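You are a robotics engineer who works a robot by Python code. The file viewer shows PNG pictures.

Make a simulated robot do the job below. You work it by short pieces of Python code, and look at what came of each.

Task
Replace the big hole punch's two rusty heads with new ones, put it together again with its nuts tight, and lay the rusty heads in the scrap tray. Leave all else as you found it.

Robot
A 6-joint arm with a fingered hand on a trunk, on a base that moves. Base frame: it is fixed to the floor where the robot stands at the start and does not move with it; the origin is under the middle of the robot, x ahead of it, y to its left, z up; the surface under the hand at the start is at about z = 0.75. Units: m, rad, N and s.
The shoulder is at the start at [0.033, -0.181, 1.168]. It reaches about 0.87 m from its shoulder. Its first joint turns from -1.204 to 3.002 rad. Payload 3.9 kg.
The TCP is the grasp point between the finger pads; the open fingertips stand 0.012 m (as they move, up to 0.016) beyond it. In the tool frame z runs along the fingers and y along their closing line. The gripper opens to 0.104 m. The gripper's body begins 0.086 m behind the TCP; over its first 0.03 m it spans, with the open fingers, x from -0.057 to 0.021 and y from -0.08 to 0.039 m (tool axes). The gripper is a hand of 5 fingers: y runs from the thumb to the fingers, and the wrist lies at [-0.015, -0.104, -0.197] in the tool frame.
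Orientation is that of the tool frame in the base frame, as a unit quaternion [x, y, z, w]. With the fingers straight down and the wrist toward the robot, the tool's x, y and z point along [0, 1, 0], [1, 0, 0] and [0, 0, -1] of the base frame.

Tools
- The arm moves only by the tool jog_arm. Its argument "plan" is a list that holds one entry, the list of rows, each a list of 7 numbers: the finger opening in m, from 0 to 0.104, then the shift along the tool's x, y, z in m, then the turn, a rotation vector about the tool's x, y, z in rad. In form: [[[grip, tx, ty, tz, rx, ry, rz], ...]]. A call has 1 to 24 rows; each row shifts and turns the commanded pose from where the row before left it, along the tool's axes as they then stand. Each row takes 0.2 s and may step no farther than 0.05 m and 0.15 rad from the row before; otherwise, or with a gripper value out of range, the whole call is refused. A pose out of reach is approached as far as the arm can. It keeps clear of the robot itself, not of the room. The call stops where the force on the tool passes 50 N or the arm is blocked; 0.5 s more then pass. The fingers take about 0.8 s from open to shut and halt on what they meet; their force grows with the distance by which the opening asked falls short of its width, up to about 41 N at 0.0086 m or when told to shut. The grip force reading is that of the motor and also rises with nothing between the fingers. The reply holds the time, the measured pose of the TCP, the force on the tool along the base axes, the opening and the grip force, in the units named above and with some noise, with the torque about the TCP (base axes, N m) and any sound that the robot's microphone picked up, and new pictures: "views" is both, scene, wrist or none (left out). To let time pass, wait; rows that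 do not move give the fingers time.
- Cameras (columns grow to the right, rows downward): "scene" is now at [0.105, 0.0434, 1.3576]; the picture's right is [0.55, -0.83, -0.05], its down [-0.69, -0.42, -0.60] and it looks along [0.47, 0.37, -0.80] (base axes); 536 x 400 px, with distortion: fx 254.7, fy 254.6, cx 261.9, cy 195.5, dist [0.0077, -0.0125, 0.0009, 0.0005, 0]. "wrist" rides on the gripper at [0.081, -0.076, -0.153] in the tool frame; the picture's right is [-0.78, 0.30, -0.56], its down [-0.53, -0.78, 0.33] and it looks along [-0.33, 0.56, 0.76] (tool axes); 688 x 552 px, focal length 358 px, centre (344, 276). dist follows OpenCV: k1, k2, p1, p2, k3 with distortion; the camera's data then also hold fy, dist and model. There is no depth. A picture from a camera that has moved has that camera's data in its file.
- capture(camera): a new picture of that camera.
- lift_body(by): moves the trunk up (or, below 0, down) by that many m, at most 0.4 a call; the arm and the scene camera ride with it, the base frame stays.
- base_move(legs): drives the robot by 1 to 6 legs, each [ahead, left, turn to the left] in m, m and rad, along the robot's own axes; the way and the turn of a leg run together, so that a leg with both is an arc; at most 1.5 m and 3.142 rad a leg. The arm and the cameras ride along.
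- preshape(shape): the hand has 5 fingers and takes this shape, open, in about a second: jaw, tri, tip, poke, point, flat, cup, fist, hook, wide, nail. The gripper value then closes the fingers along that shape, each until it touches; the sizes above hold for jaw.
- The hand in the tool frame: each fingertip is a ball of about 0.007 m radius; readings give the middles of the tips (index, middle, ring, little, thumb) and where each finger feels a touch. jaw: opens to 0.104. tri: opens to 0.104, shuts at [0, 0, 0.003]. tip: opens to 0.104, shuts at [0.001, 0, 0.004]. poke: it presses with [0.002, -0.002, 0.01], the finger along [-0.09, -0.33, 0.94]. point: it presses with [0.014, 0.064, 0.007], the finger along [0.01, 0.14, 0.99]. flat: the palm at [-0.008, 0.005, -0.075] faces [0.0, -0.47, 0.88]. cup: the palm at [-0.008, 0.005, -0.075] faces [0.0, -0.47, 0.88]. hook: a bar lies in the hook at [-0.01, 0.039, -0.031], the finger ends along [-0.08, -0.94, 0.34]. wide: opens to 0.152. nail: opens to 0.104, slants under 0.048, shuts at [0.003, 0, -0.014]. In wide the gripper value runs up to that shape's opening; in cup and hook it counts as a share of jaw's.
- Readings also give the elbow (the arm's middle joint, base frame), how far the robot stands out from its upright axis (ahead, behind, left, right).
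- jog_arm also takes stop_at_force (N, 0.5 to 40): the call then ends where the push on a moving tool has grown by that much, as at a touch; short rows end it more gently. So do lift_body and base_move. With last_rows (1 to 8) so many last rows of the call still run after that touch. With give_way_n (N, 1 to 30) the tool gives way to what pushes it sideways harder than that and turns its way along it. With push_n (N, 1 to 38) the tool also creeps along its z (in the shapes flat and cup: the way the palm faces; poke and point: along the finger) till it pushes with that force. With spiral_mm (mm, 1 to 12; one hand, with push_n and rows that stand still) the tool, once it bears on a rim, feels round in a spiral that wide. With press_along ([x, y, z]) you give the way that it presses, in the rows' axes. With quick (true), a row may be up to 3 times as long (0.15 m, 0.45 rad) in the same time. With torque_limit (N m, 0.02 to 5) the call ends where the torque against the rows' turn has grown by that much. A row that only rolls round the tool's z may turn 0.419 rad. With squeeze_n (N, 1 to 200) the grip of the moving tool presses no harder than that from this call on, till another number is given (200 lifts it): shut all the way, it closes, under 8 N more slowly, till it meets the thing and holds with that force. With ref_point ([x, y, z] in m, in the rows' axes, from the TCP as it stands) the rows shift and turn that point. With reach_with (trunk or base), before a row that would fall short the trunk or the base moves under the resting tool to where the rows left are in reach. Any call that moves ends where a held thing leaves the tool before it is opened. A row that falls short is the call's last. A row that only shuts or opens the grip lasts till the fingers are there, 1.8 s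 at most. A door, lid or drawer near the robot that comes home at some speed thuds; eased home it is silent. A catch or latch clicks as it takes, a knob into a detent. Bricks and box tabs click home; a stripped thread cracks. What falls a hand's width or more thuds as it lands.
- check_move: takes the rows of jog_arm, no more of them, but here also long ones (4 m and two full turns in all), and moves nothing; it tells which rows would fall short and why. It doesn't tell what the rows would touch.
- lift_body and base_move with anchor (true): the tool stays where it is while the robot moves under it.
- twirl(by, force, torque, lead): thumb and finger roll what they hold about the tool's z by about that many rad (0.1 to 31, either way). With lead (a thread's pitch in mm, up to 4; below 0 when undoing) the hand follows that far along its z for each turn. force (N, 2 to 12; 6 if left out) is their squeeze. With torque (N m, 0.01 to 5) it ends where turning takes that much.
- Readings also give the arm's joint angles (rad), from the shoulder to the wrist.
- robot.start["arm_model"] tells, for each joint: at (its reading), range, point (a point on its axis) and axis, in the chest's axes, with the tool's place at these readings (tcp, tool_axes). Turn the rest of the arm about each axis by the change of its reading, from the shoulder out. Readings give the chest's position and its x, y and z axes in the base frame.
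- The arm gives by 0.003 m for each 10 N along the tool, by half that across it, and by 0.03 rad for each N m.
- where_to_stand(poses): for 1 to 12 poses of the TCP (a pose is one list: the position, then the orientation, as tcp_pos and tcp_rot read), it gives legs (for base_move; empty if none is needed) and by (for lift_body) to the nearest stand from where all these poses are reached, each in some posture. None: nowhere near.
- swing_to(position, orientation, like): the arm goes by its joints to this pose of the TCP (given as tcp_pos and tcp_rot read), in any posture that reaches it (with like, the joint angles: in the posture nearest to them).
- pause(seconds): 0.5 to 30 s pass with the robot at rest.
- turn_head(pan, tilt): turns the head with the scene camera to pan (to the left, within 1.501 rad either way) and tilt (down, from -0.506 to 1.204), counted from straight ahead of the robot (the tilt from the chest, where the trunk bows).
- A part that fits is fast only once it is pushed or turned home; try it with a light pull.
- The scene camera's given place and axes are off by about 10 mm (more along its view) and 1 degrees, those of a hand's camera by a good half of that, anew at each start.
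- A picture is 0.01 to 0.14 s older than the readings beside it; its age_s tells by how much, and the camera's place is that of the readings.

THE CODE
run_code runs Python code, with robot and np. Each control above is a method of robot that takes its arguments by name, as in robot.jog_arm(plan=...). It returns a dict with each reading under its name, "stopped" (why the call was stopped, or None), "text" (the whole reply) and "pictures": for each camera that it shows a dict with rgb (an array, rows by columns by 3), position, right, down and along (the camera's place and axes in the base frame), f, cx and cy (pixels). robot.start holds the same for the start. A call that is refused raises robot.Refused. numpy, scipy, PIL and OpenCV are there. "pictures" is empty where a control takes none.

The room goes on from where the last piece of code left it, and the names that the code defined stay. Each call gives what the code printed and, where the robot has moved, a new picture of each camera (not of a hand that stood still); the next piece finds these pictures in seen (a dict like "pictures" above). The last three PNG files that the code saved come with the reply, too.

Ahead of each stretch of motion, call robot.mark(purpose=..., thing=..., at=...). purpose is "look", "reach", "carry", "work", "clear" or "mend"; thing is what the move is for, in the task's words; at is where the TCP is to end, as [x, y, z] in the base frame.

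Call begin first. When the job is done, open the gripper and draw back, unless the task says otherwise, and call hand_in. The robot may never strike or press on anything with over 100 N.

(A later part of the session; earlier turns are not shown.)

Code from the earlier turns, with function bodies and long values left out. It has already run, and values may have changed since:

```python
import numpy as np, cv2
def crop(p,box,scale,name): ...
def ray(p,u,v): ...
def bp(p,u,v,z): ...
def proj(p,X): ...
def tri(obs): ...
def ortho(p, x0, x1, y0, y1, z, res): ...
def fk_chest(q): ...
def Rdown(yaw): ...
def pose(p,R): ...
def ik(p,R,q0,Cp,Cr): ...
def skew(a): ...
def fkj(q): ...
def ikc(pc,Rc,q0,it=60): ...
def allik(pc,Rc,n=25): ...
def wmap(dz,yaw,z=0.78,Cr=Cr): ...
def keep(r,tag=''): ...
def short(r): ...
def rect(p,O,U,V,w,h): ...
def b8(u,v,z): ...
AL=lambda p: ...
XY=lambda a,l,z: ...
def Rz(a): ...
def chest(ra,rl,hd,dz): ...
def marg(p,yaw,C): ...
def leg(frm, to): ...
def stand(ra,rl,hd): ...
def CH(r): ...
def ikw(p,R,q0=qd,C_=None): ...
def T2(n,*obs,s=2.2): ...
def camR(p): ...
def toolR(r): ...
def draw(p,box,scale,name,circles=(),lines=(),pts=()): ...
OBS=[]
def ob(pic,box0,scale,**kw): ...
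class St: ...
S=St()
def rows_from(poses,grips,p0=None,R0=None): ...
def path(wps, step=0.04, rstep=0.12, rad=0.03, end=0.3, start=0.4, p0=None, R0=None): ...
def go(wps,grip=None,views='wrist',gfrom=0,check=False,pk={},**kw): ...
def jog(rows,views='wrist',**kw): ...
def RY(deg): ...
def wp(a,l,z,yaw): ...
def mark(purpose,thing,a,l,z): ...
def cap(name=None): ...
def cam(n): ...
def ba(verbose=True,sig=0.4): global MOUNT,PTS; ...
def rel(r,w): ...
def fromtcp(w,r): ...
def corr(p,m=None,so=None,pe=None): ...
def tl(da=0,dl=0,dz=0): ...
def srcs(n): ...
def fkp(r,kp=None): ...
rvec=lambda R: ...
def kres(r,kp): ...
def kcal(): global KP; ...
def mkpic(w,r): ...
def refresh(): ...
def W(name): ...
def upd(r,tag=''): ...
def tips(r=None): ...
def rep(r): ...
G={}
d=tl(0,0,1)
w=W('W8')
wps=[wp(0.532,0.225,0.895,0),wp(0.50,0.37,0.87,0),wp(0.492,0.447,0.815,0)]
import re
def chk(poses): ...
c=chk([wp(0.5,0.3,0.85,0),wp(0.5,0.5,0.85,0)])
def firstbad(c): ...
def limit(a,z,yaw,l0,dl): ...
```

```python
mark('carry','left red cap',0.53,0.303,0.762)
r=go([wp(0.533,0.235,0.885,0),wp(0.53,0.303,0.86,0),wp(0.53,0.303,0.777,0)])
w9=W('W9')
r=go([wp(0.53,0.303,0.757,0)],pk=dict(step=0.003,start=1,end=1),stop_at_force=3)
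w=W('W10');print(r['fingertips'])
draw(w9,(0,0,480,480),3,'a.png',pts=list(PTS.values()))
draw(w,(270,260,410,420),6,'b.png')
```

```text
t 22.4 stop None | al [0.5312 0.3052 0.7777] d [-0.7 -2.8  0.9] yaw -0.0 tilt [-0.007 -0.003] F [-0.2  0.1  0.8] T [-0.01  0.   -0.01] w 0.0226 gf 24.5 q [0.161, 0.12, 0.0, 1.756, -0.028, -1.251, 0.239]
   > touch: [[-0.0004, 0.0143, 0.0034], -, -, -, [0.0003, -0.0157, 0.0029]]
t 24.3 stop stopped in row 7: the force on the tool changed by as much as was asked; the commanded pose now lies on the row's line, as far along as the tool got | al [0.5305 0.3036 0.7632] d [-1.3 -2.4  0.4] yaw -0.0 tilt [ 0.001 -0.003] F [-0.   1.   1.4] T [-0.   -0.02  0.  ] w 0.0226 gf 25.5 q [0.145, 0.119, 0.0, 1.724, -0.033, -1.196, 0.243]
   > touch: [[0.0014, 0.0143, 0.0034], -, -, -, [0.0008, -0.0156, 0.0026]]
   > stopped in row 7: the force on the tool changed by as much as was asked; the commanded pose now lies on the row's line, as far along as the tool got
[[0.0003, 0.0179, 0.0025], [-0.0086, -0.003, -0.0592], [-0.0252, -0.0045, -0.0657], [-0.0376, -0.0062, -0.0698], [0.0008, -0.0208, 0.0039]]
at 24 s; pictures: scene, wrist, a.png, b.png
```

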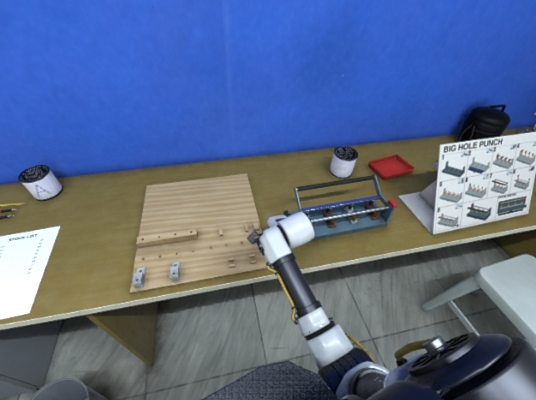

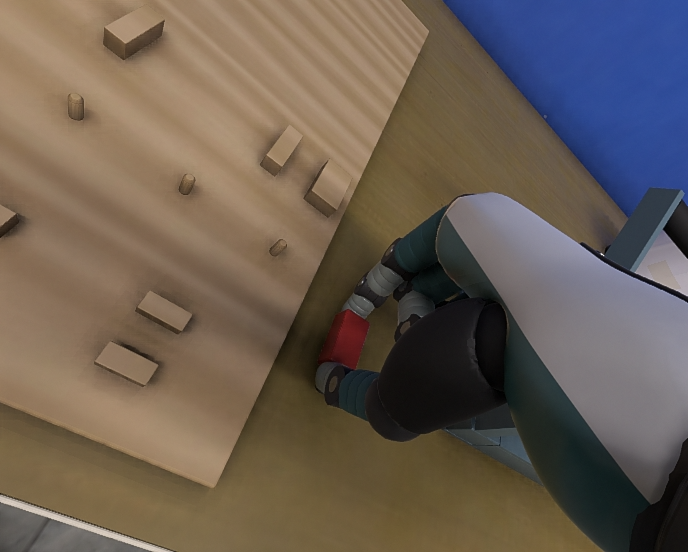

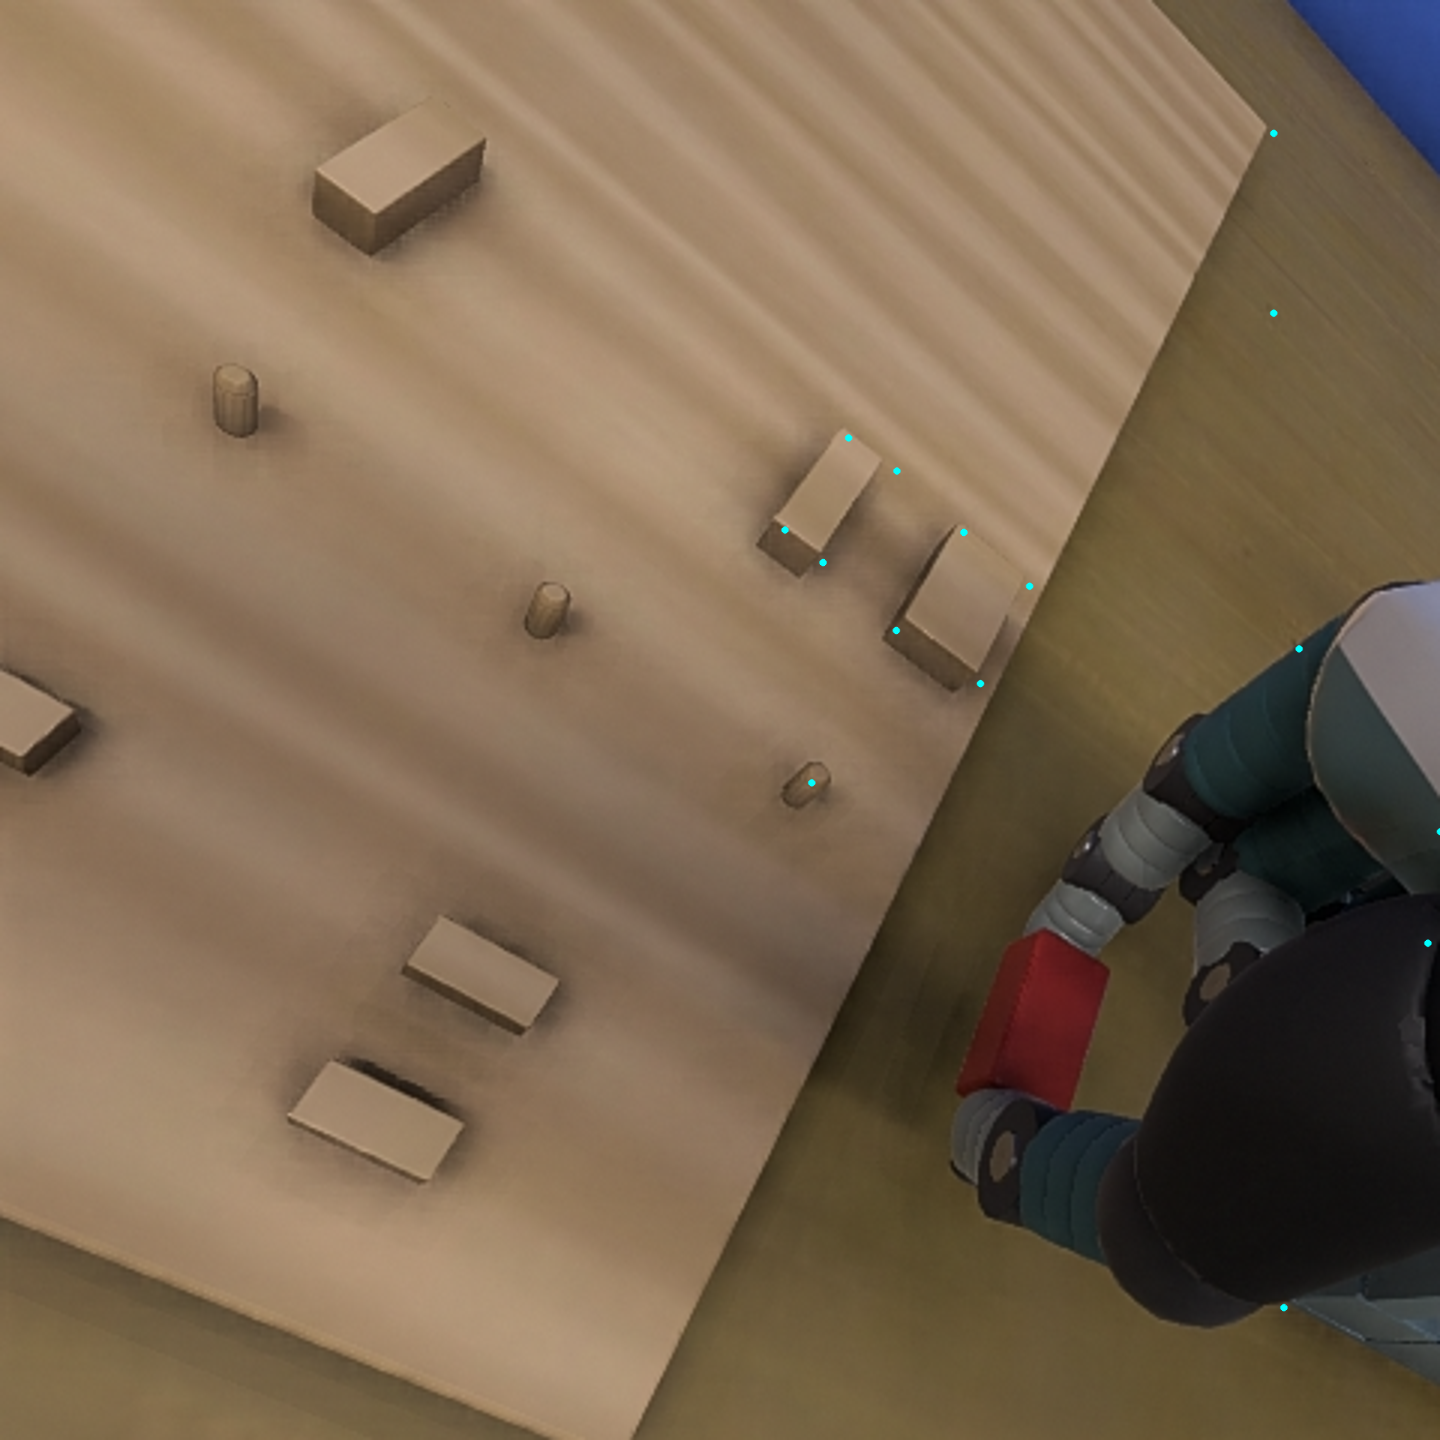

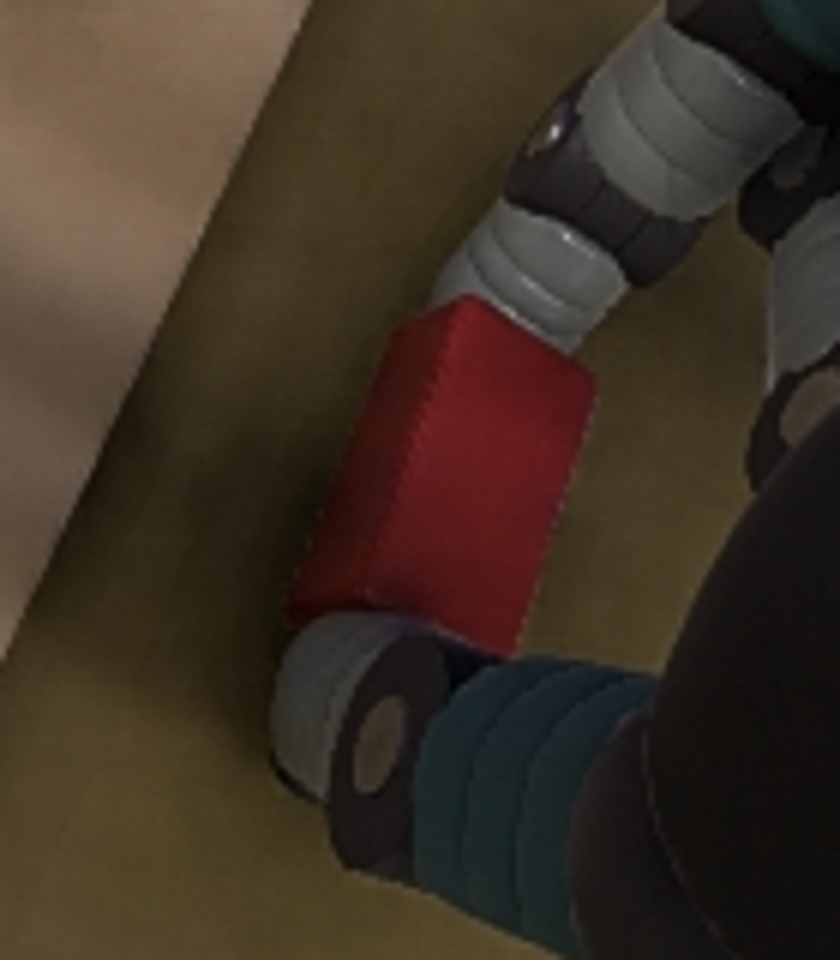

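```python
G['capL_park']=(S.p.copy(),S.R.copy())
mark('clear','left red cap',0.53,0.303,0.80)
r=jog([[0.046,0,0,0,0,0,0]])
w=W('W11');print(r['fingertips'])
draw(w,(270,260,410,420),6,'b.png')
```

```text
t 25.7 stop None | al [0.5297 0.303  0.7625] d [-0.7 -2.   0.9] yaw -0.0 tilt [-0.001 -0.004] F [ 0.3 -0.7  0.2] T [0.04 0.01 0.01] w 0.046 gf 0.1 q [0.143, 0.12, 0.0, 1.724, -0.033, -1.196, 0.243]
   > mean force: [-0.04, 0.12, 0.2]
[[0.0006, 0.0306, 0.0037], [-0.0093, -0.0043, -0.0466], [-0.0252, -0.0064, -0.0557], [-0.0375, -0.0076, -0.0638], [-0.0003, -0.0308, 0.003]]
at 26 s; pictures: scene, wrist, b.png
```

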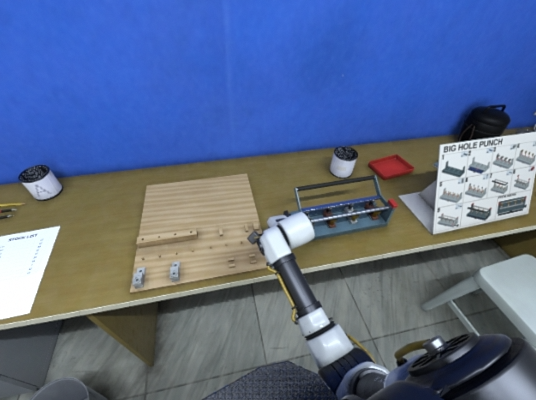

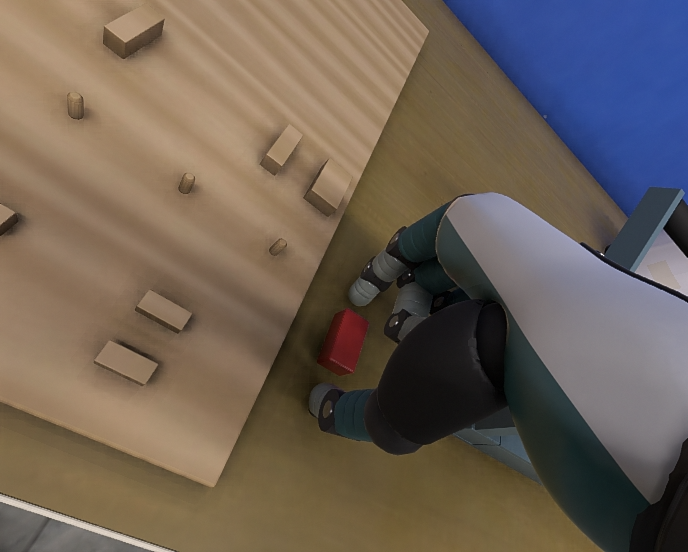

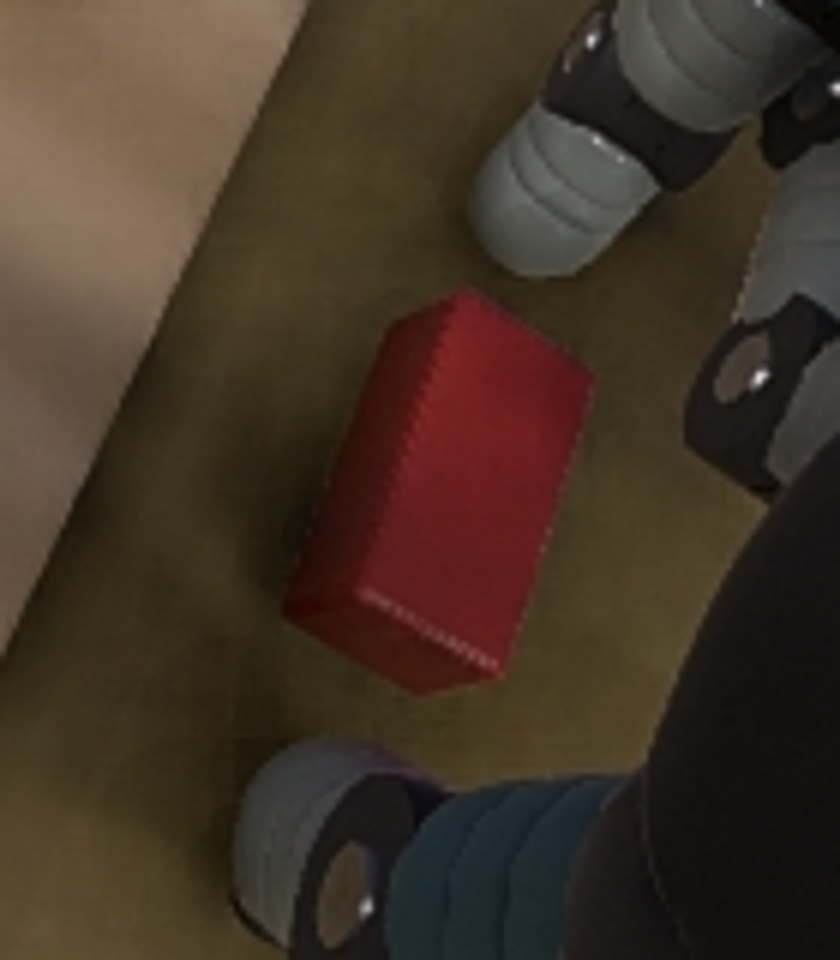

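```python
ob('W9',(0,0),3,boardBR=(1267,128),restA1=(957,526),restA3=(977,672),restA4=(900,620),restB1=(843,429),restB2=(882,460),restB3=(820,551),restB4=(775,519),peg8=(818,773),peg7=(554,594),peg6=(232,377),speckA=(1293,641),
   nestR1=(444,915),nestR2=(559,984),nestR3=(336,1060),nestR4=(464,1124),nestR5=(427,1181),nestR6=(290,1116),restC1=(316,173),restC2=(373,211),restC3=(486,138))
ob('W3',(0,0),2.2,peg7=(35,492))
draw(cam('W11'),(0,0,480,500),3,'a.png')
draw(cam('W3'),(0,100,130,430),4,'b.png')
C=CH(S.r)
for a in (0.535,0.55,0.565,0.585):
  for z in (0.86,0.875,0.89):
    q=np.array(S.r['joint angles']);o=[]
    for l in (0.2,0.15,0.1,0.05,0.0,-0.03,-0.06,-0.09):
        q,e=ikw(XY(a,l,z),RY(0),q);o.append(q[1] if e<1e-3 else np.nan)
    print(a,z,np.round(o,2))
```

```text
0.535 0.86 [0.59 0.8  0.98 1.13 1.22 1.24 1.23 1.19]
0.535 0.875 [0.62 0.84 1.04 1.21 1.31 1.32 1.29 1.24]
0.535 0.89 [0.64 0.87 1.1  1.31 1.5  1.6  1.77  nan]
0.55 0.86 [0.56 0.75 0.91 1.04 1.12 1.13 1.13 1.11]
0.55 0.875 [0.58 0.78 0.95 1.09 1.17 1.18 1.18 1.15]
0.55 0.89 [0.6  0.81 0.99 1.14 1.23 1.24 1.22 1.19]
0.565 0.86 [0.53 0.7  0.85 0.96 1.03 1.05 1.05 1.04]
0.565 0.875 [0.55 0.73 0.88 1.   1.07 1.09 1.09 1.07]
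0.565 0.89 [0.57 0.75 0.92 1.04 1.11 1.13 1.12 1.1 ]
0.585 0.86 [0.5  0.65 0.78 0.88 0.95 0.96 0.97 0.96]
0.585 0.875 [0.51 0.67 0.81 0.91 0.97 0.99 1.   0.98]
0.585 0.89 [0.53 0.69 0.83 0.94 1.   1.02 1.02 1.01]
at 26 s; pictures: a.png, b.png
```

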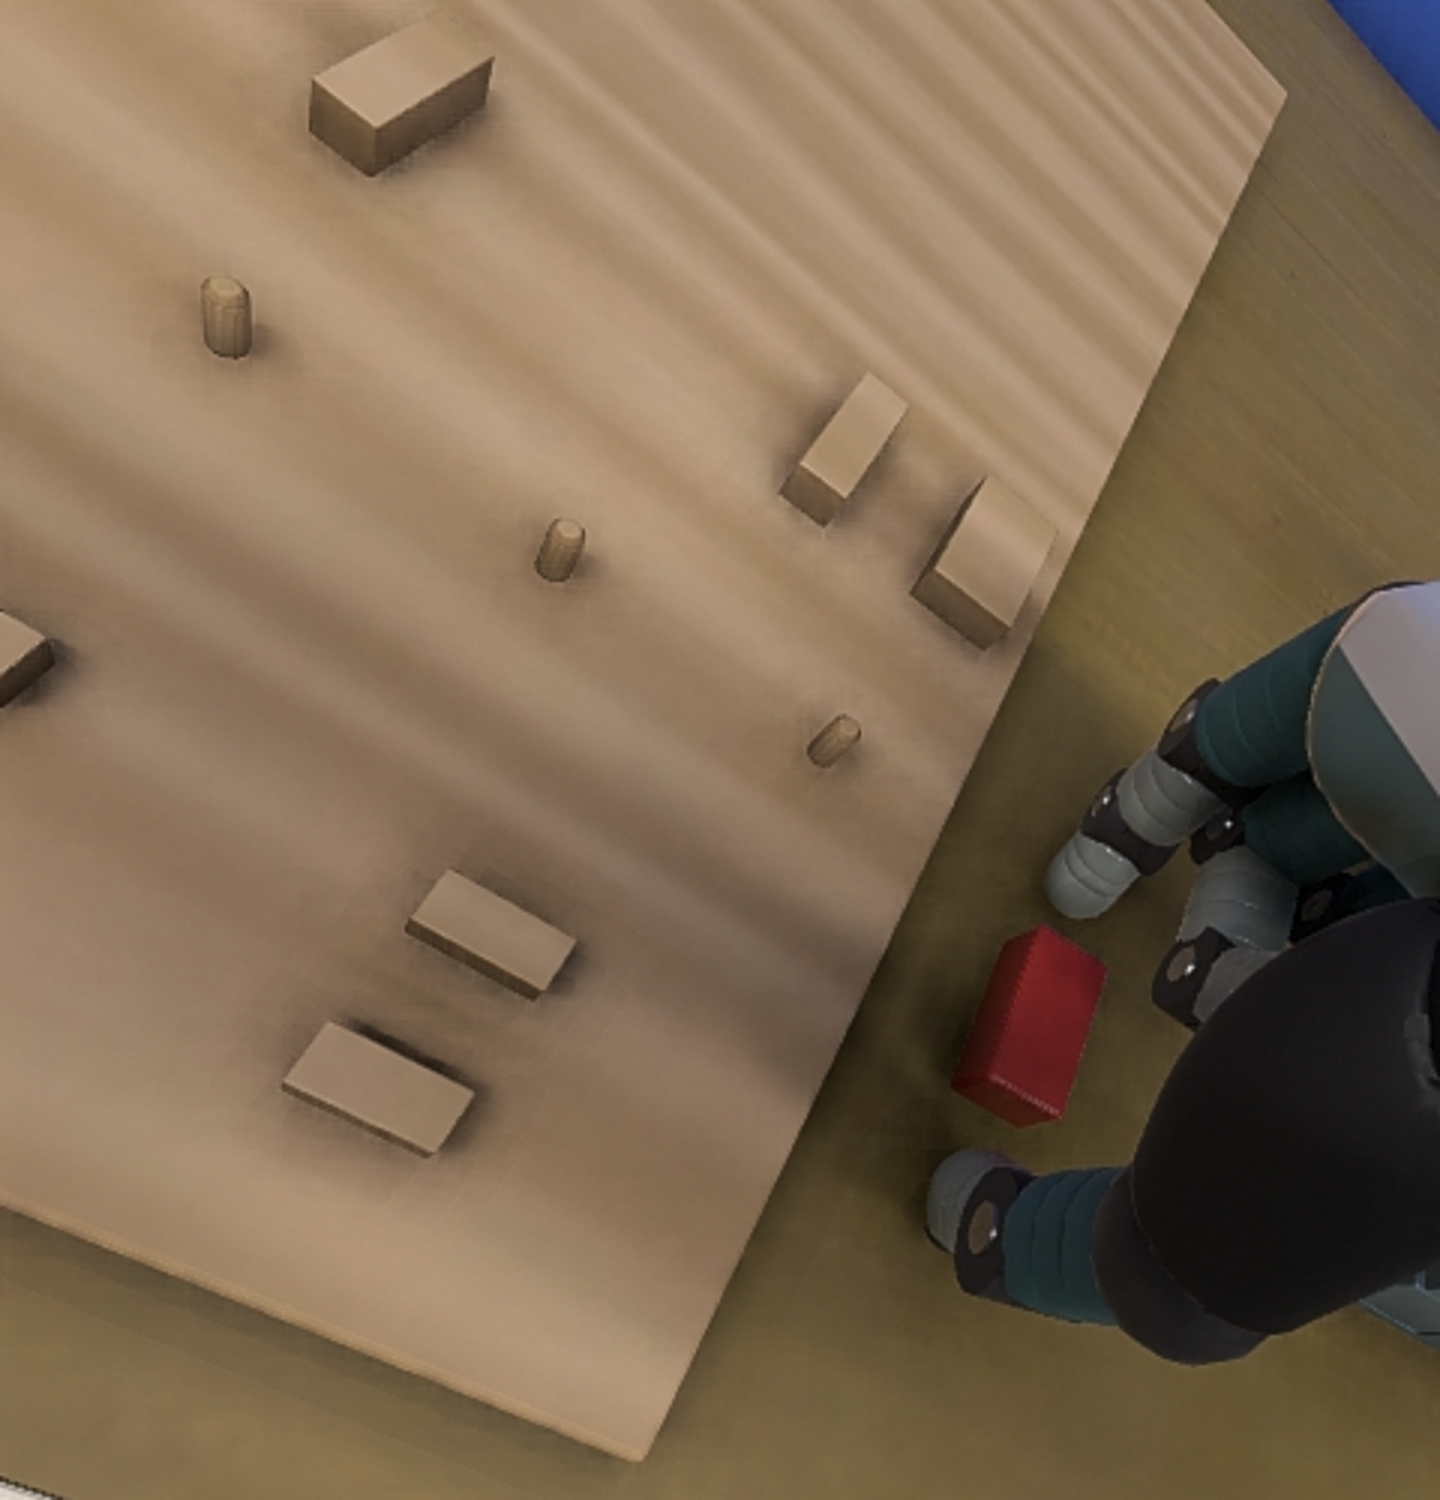

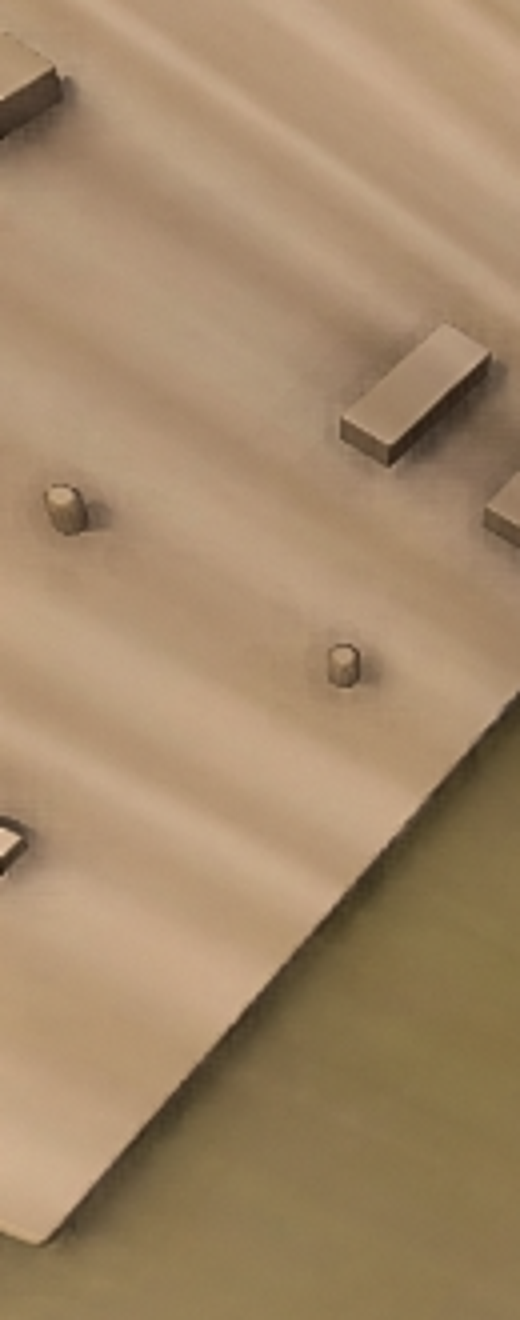

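```python
ob('W11',(0,0),3,boardBR=(1286,95),restA1=(987,478),restA3=(1007,622),restA4=(933,570),restB1=(870,374),restB2=(908,404),restB3=(845,497),restB4=(799,466),peg8=(846,727),peg7=(567,530),peg6=(223,290),
   nestR1=(452,869),nestR2=(576,941),nestR3=(329,1022),nestR4=(474,1095),nestR5=(435,1154),nestR6=(284,1082),restC1=(312,80),restC2=(376,124),restC3=(494,57),boardFR=(647,1457))
OBS[:]=[o for o in OBS if not(o[1]=='W3' and o[0]=='peg7')]
ob('W3',(0,100),4,peg7=(61,495),restC3=(54,69),boardFR=(45,1243),nestR2=(22,836))
refresh();ba(verbose=['capL','nut','speck','peg','board'])
mark('reach','right red cap',0.536,-0.0915,0.854)
r=go([wp(0.53,0.303,0.82,0),wp(0.545,0.27,0.882,0),wp(0.555,0.0,0.882,0),wp(0.538,-0.091,0.877,0)],pk=dict(rad=0.04))
w=W('W12')
draw(w,(100,150,440,480),4.4,'a.png',pts=list(PTS.values()),circles=[(t,0.007) for t in tips()])
```

```text
kcal (11, 0.76)
mount [-0.0006  0.0011  0.0023 -0.0023 -0.0025  0.0038] sd [0.001  0.0014 0.0022 0.0047 0.0019 0.0024] chi 129 258 extra [-0.3  0.7  0.5 -0.6 -0.6 -0.4 -0.3 -0.6 -0.6  0.   0. ]
soff {}
big residuals [('restA1', 'W2', [0.0, 1.2]), ('restA3', 'W11', [0.1, 1.9])]
W4 [-0.2  0.3 -0.1] [0.3 0.7 0.3]
W5 [0.2 0.  0. ] [-0.4 -0.7 -0. ]
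W6 [ 0.1 -0.2  0. ] [ 0.3 -0.1 -0.2]
W9 [-0.2 -0.1 -0.4] [-0.4  0.7 -0.1]
W11 [-0.   0.2  0.4] [ 0.4 -1.   0.1]
capL1 [0.5484 0.2198 0.8585] [1.2 1.1 2.2]
capL2 [0.5485 0.2052 0.8584] [1.2 1.1 2.2]
capL3 [0.5201 0.2053 0.8586] [1.2 1.2 2.2]
capL4 [0.5199 0.2199 0.8587] [1.2 1.2 2.2]
nut1 [0.5485 0.1801 0.8193] [1.3 1.2 2.2]
speckA [0.6865 0.2514 0.7525] [1.2 1.2 2.2]
boardBR [0.8891 0.3215 0.7612] [1.5 1.7 2.4]
speckW [1.0122 0.1016 0.7536] [3.6 2.3 3.1]
nut3 [0.5489 0.0218 0.8196] [1.7 1.4 2.3]
peg8 [0.5518 0.3557 0.7717] [1.1 1.2 2.2]
speckB [0.8145 0.2932 0.7525] [1.8 1.6 2.4]
capLb4 [0.5202 0.2192 0.8454] [1.4 1.3 2.9]
capLb3 [0.5198 0.205  0.8471] [1.5 1.4 2.9]
peg7 [0.5529 0.4045 0.772 ] [1.2 1.2 2.3]
peg6 [0.5552 0.4543 0.7701] [2.1 2.3 3.8]
boardFR [0.4521 0.3333 0.7606] [1.1 1.3 2.3]
t 29.7 stop None | al [ 0.5377 -0.0926  0.8757] d [ 2.2  2.8 -0.5] yaw -0.2 tilt [0.006 0.004] F [ 0.9 -0.1  0.2] T [-0.02  0.04  0.01] w 0.046 gf 0.0 q [-0.016, 1.267, 0.0, 1.288, 1.344, -0.784, -0.079]
at 30 s; pictures: scene, wrist, a.png
```

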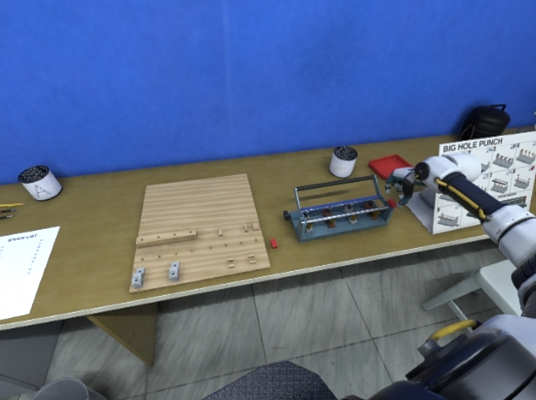

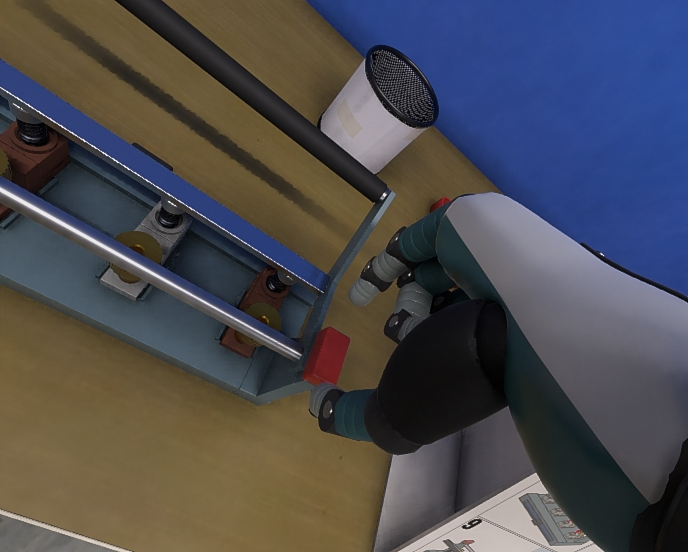

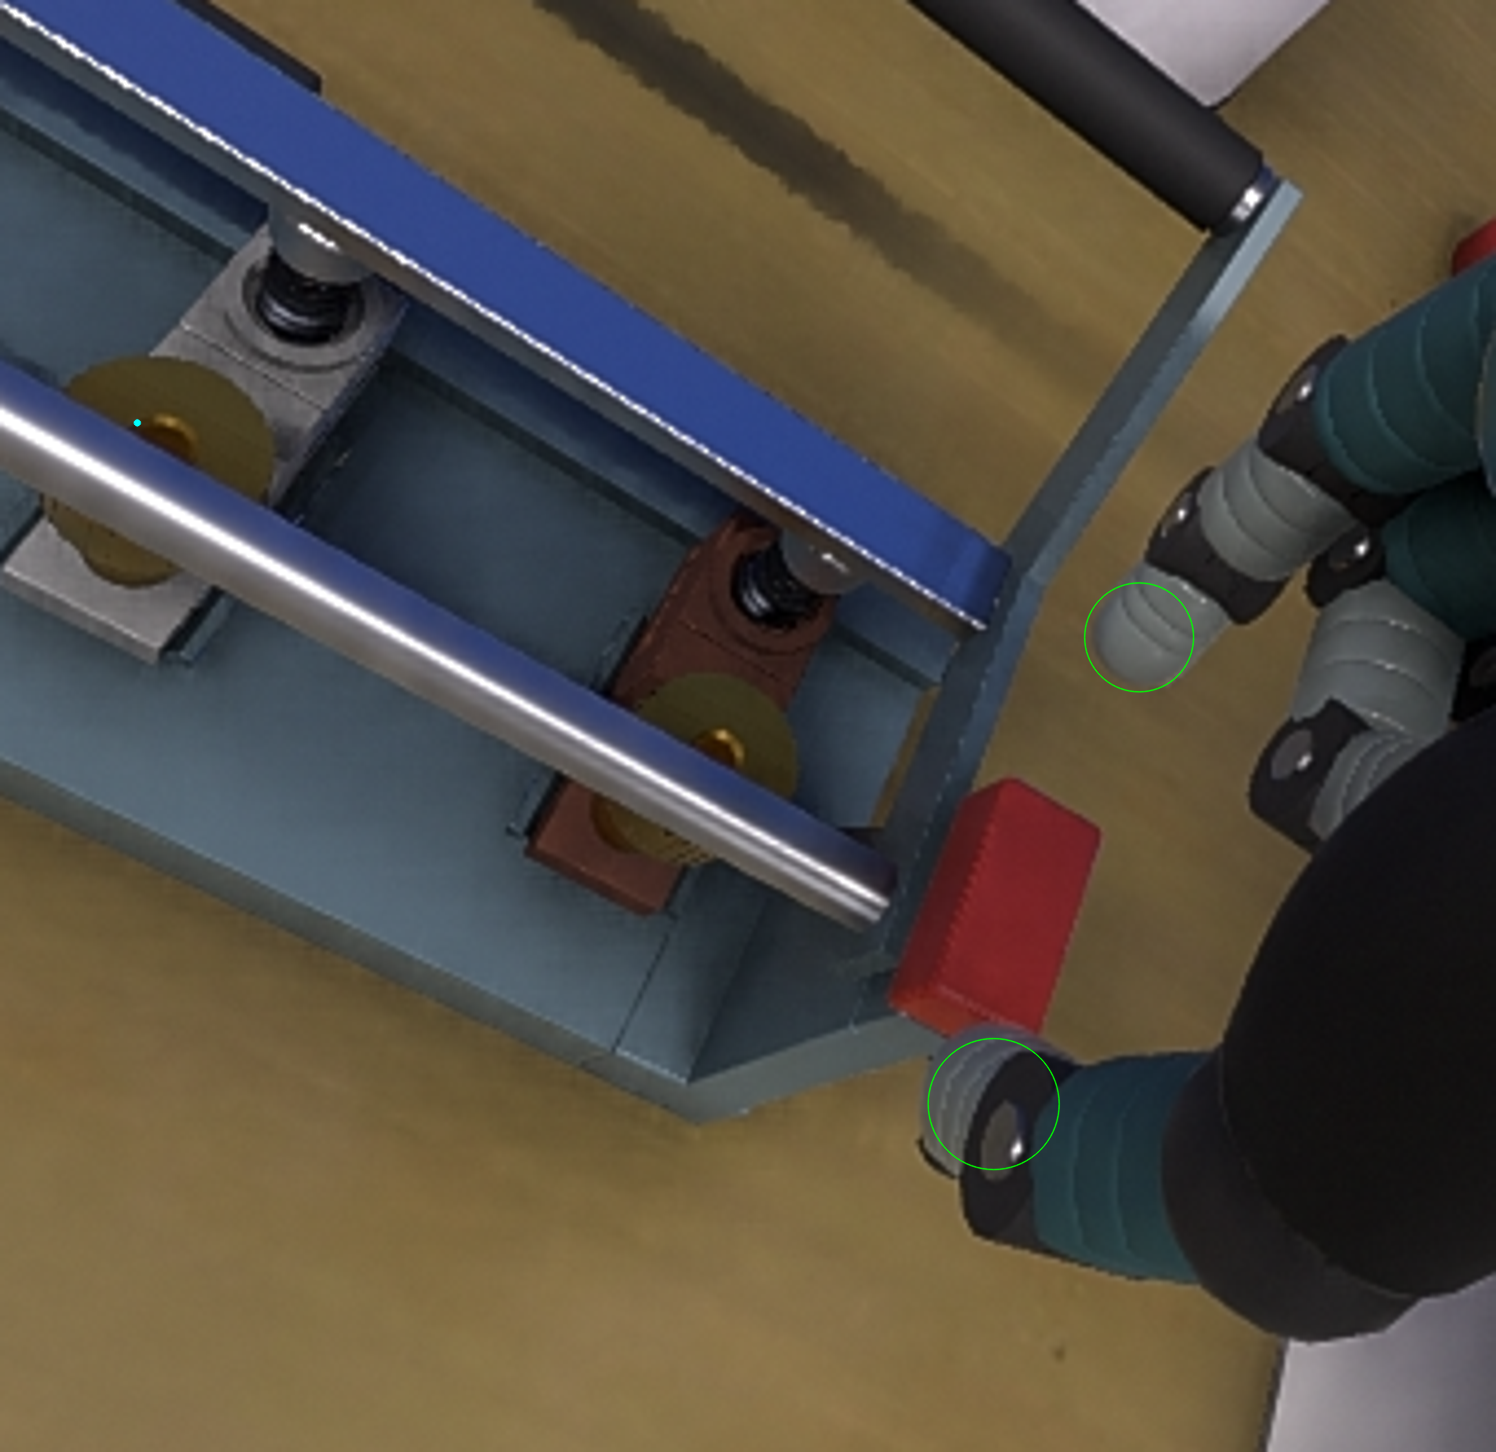

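```python
ob('W12',(100,150),4.4,capR1=(1013,778),capR2=(1101,830),capR4=(938,986),capRb4=(889,999),nut3=(158,449),nut4=(715,756),tab3R=(158,657),tab3L=(8,568),tab4R=(655,910),tab4L=(535,843),postRin=(692,1081),levTipR=(1302,192),seamFR=(614,1050))
ob('W3',(410,390),7,nut4=(636,572),tab3R=(112,479),tab4R=(477,664),postRin=(501,845),capR4=(1019,908),capRb4=(936,897))
refresh();ba(verbose=['cap','nut','tab','post'])
w=cam('W12');zc=PTS['capL1'][2]
for n,(u,v) in dict(capR1=(1013,778),capR2=(1101,830),capR4=(938,986)).items(): print(n,AL(bp(w,100+u/4.4,150+v/4.4,zc)))
print(AL(S.p))
draw(w,(0,40,260,320),5.5,'a.png',pts=list(PTS.values()))
```

```text
kcal (12, 0.82)
mount [-0.0004  0.0007  0.0017 -0.0059 -0.0029  0.0065] sd [0.001  0.0011 0.0022 0.0023 0.0018 0.0011] chi 151 284 extra [-0.4  0.4  0.6 -1.1  0.3 -0.2 -0.4 -0.2 -0.6  0.   0. ]
soff {}
big residuals [('restA3', 'W11', [0.1, 1.9])]
W5 [ 0.1 -0.  -0. ] [-0.4 -0.7 -0. ]
W6 [-0.  -0.2 -0. ] [ 0.3 -0.1 -0.2]
W9 [-0.1 -0.1 -0.4] [-0.4  0.7 -0.2]
W11 [0.  0.2 0.3] [ 0.4 -0.9  0. ]
W12 [0.1 0.2 0.1] [ 0.4 -0.3 -0.7]
capL1 [0.548  0.2198 0.8589] [1.1 1.1 2.1]
capL2 [0.548  0.2052 0.8588] [1.1 1.1 2.1]
capL3 [0.5196 0.2054 0.8591] [1.1 1.1 2.1]
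capL4 [0.5194 0.22   0.8591] [1.1 1.1 2.1]
nut1 [0.5481 0.1798 0.8186] [1.1 1.1 2.1]
nut3 [0.5477 0.0205 0.8184] [1.2 1.2 2.1]
capLb4 [0.5197 0.2194 0.8459] [1.4 1.2 2.7]
capLb3 [0.5193 0.2051 0.8476] [1.4 1.3 2.8]
capR4 [ 0.5196 -0.0858  0.8589] [1.2 1.2 2.2]
capRb4 [ 0.519  -0.085   0.8483] [1.2 1.2 2.2]
nut4 [ 0.5477 -0.0594  0.8194] [1.2 1.2 2.2]
tab3R [0.5352 0.009  0.7842] [1.2 1.2 2.2]
tab4R [ 0.5351 -0.0695  0.7854] [1.2 1.2 2.2]
postRin [ 0.516  -0.0883  0.7778] [1.2 1.3 2.3]
capR1 [ 0.548  -0.0859  0.8589]
capR2 [ 0.548  -0.1002  0.8589]
capR4 [ 0.5197 -0.0858  0.8589]
[ 0.5379 -0.0907  0.8747]
at 30 s; pictures: a.png
```

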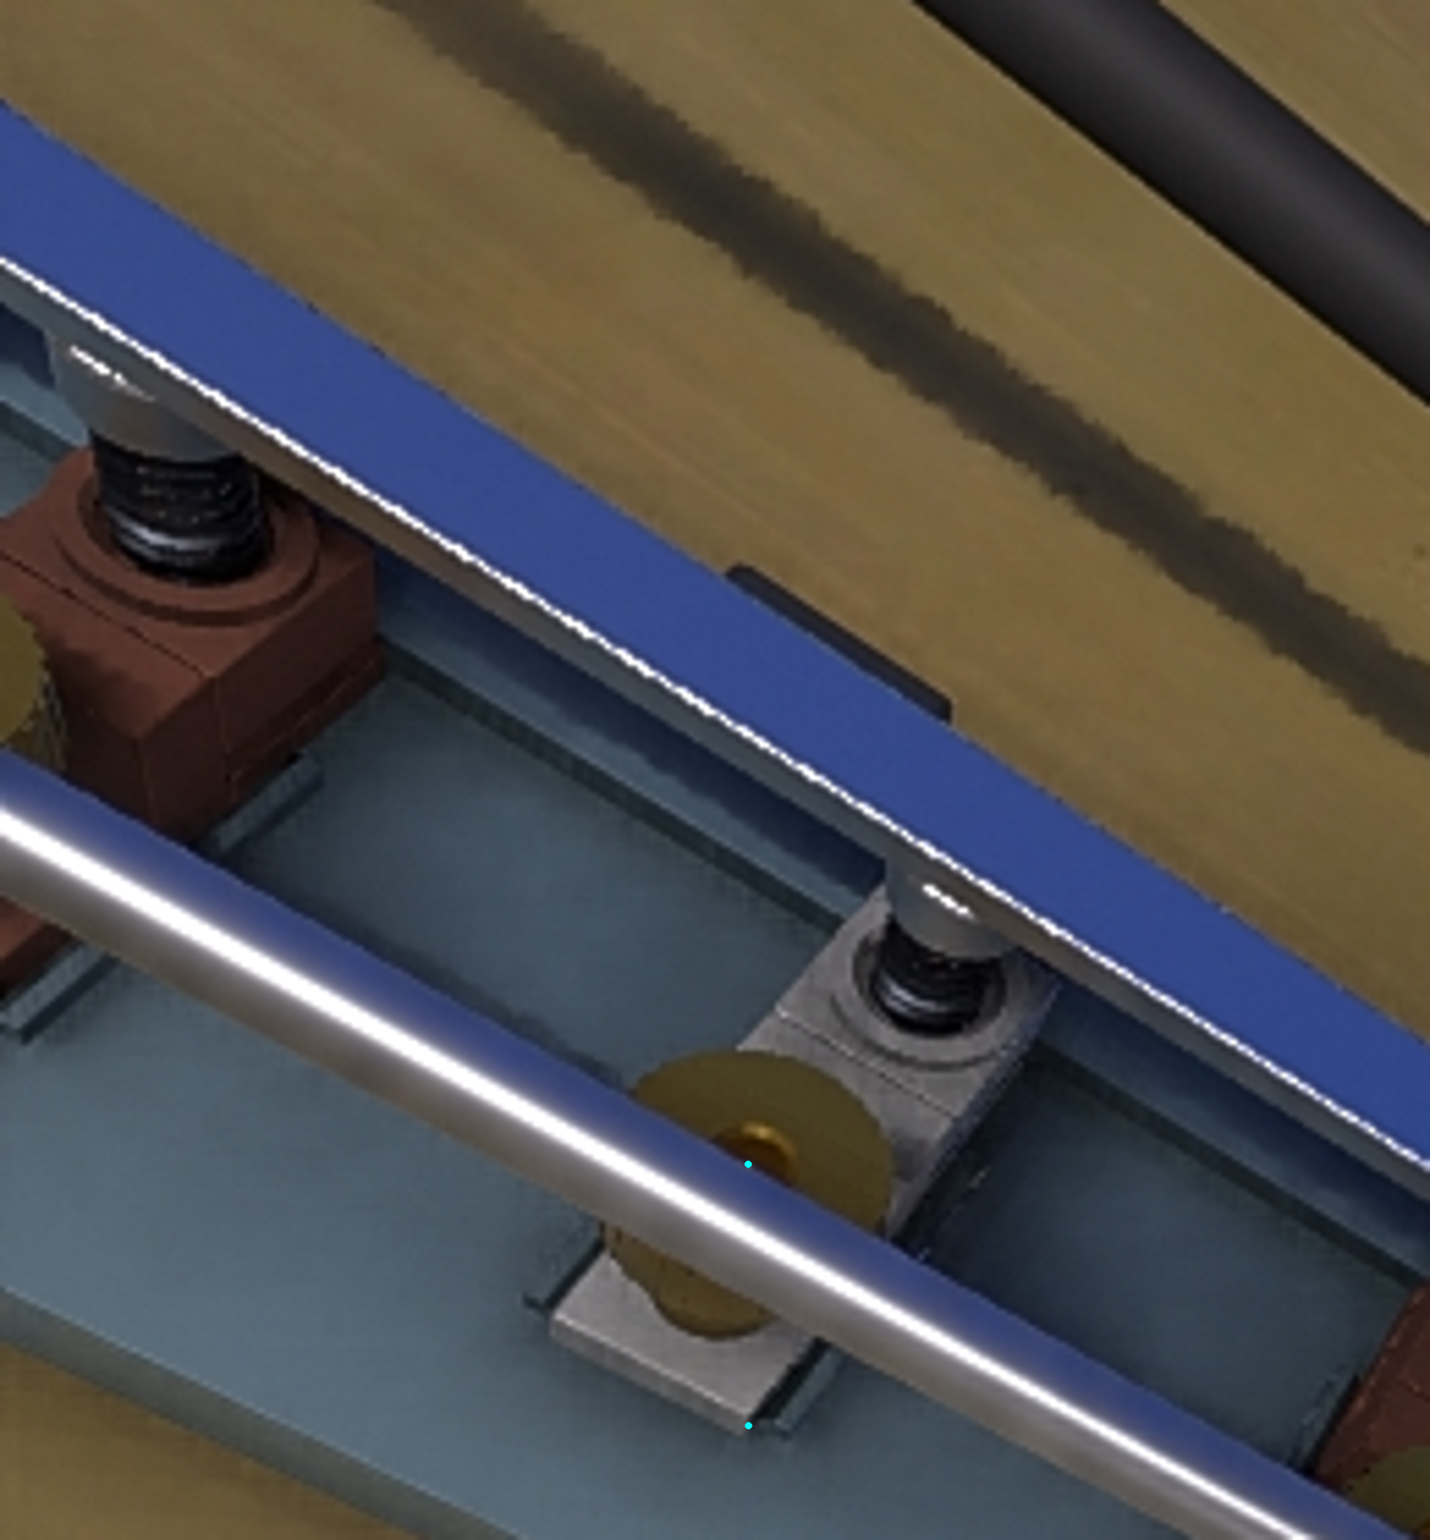

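```python
r=go([wp(0.5347,-0.093,0.865,0),wp(0.5347,-0.093,0.8543,0)],pk=dict(step=0.012,rad=0.005),stop_at_force=6,views=None)
if r['stopped'] is None and np.linalg.norm(AL(S.p)-[0.5347,-0.093,0.8543])<0.002:
    r=jog([[0,0,0,0,0,0,0]]);print(r['fingertips'])
w=W('W13')
draw(w,(240,230,440,450),5,'a.png',circles=[(t,0.007) for t in tips()],pts=list(PTS.values()))
```

```text
t 31.0 stop None | al [ 0.5346 -0.0927  0.854 ] d [ 0.1 -0.2 -0.8] yaw -0.2 tilt [0.001 0.001] F [0.2 1.6 0.3] T [ 0.02 -0.    0.02] w 0.046 gf 0.1 q [0.009, 1.211, 0.0, 1.253, 1.306, -0.785, -0.117]
t 32.7 stop None | al [ 0.5351 -0.0936  0.8548] d [-0.2  0.4 -1.6] yaw -0.2 tilt [ 0.002 -0.003] F [ 0.2 -1.2  0.2] T [-0.03  0.01 -0.03] w 0.0215 gf 24.7 q [0.007, 1.213, 0.0, 1.255, 1.302, -0.782, -0.113]
   > mean force: [0.35, -0.32, 0.03]
   > touch: [[0.0004, 0.0137, 0.0038], -, -, -, [-0.0006, -0.016, 0.0013]]
[[0.0012, 0.0152, 0.0036], [-0.0088, -0.0036, -0.0539], [-0.0253, -0.0074, -0.0611], [-0.0354, -0.0081, -0.0673], [0.0, -0.0188, 0.0012]]
at 33 s; pictures: scene, wrist, a.png
```

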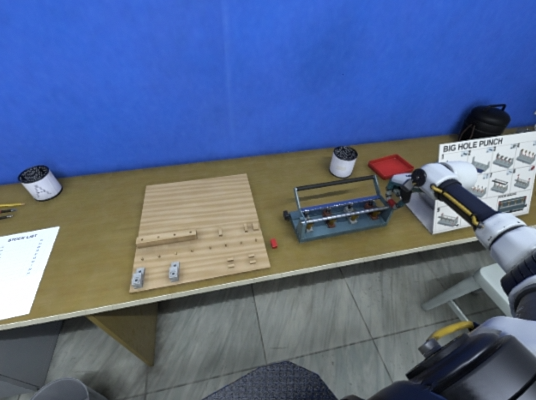

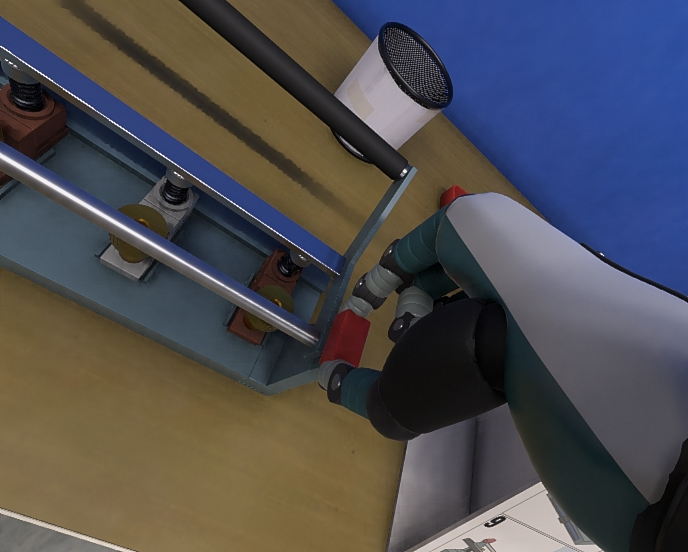

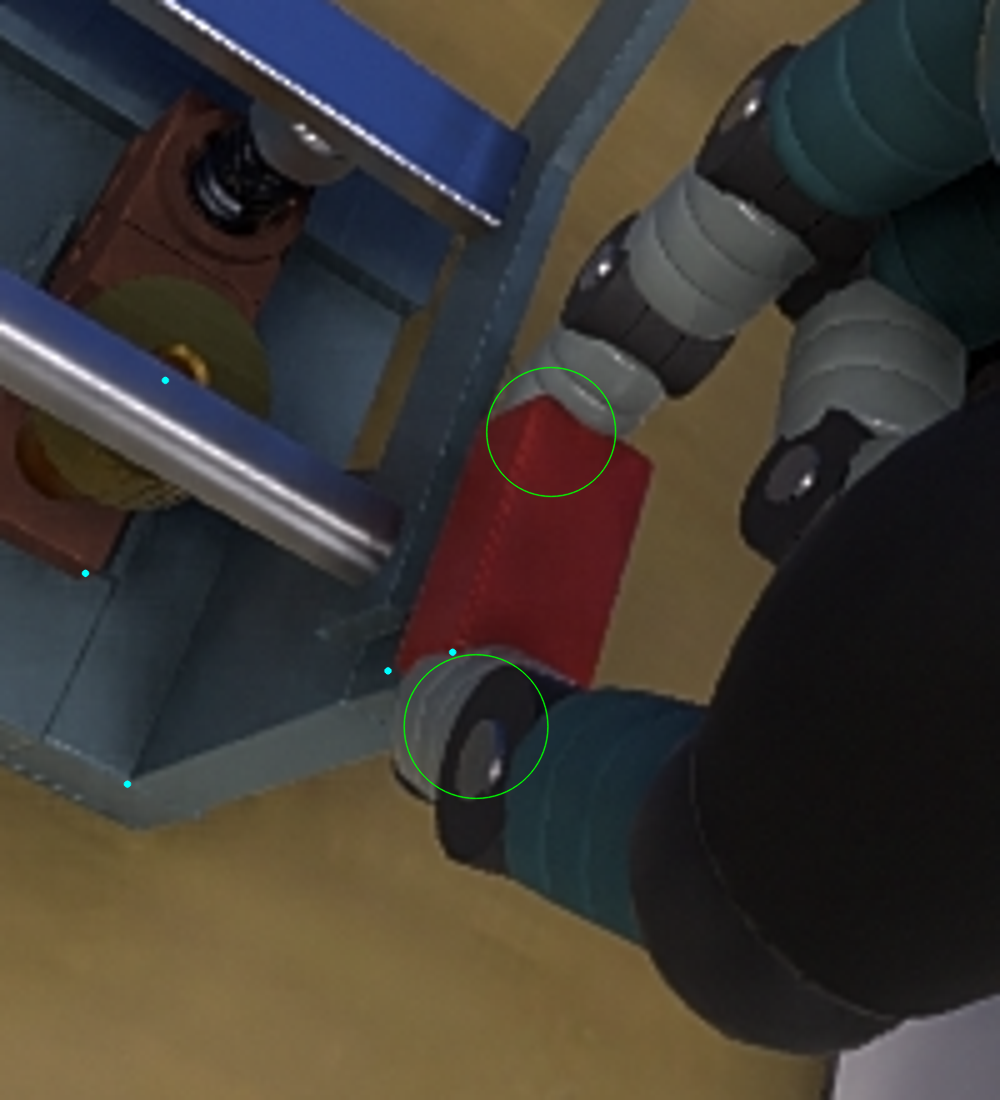

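```python
G['capR']=(S.p.copy(),S.R.copy())
mark('work','right red cap',0.535,-0.093,0.872)
d=tl(0,0,1)
r=jog([[0]+[x*k for x in d]+[0,0,0] for k in (0.002,0.002,0.002,0.003,0.004,0.005)],stop_at_force=22)
w=W('W14')
draw(w,(220,230,440,450),5,'a.png',pts=list(PTS.values()))
if r['stopped'] is None and r['grip_width']>0.019:
    wps=[wp(0.556,-0.04,0.886,0),wp(0.545,0.21,0.886,0),wp(0.465,0.285,0.86,0),wp(0.465,0.285,0.775,0)]
    ps=path(wps,rad=0.04);c=chk(ps);print(len(ps),c['text'][:200])
    if firstbad(c) is None:
        mark('carry','right red cap',0.465,0.285,0.763)
        r=go(wps,pk=dict(rad=0.04),views=None)
        r=go([wp(0.465,0.285,0.758,0)],pk=dict(step=0.003,start=1,end=1),stop_at_force=2.5)
        w=W('W15');draw(w,(270,260,410,420),5,'b.png')
```

```text
t 34.4 stop None | al [ 0.5352 -0.0931  0.8729] d [-2.1 -0.9  0.3] yaw -0.1 tilt [ 0.001 -0.002] F [ 0.3 -1.   0.1] T [-0.01 -0.02  0.  ] w 0.0215 gf 24.9 q [-0.04, 1.279, 0.0, 1.292, 1.353, -0.766, -0.077]
   > touch: [[0.0015, 0.0136, 0.0047], -, -, -, [0.0003, -0.0164, 0.0024]]
   > heard: pop
15 every row is in reach
fingertips at the last pose, as now bent (base frame): [[0.395, 0.393, 0.771], [0.38, 0.379, 0.834], [0.381, 0.363, 0.84], [0.383, 0.351, 0.845], [0.361, 0.384, 0.773]]
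t 38.5 stop None | al [0.4625 0.2866 0.7744] d [-0.6 -1.3 -0.3] yaw 0.5 tilt [-0.003  0.001] F [ 0.4 -0.5  0.7] T [-0.02 -0.   -0.04] w 0.0215 gf 24.6 q [-0.063, 0.176, 0.0, 1.979, 0.007, -1.248, 0.281]
   > touch: [[0.0004, 0.0149, 0.004], -, -, -, [0.0013, -0.016, 0.0019]]
t 40.3 stop stopped in row 6: the force on the tool changed by as much as was asked; the commanded pose now lies on the row's line, as far along as the tool got | al [0.4651 0.2854 0.7641] d [ 0.3 -0.8 -0.6] yaw -0.0 tilt [-0.001  0.001] F [-0.8  0.7  1.1] T [-0.    0.02  0.  ] w 0.0213 gf 24.8 q [-0.063, 0.171, 0.0, 1.943, -0.003, -1.211, 0.288]
   > touch: [[0.0009, 0.0139, 0.0046], -, -, -, [0.0009, -0.016, 0.0017]]
   > stopped in row 6: the force on the tool changed by as much as was asked; the commanded pose now lies on the row's line, as far along as the tool got
at 40 s; pictures: scene, wrist, a.png, b.png
```

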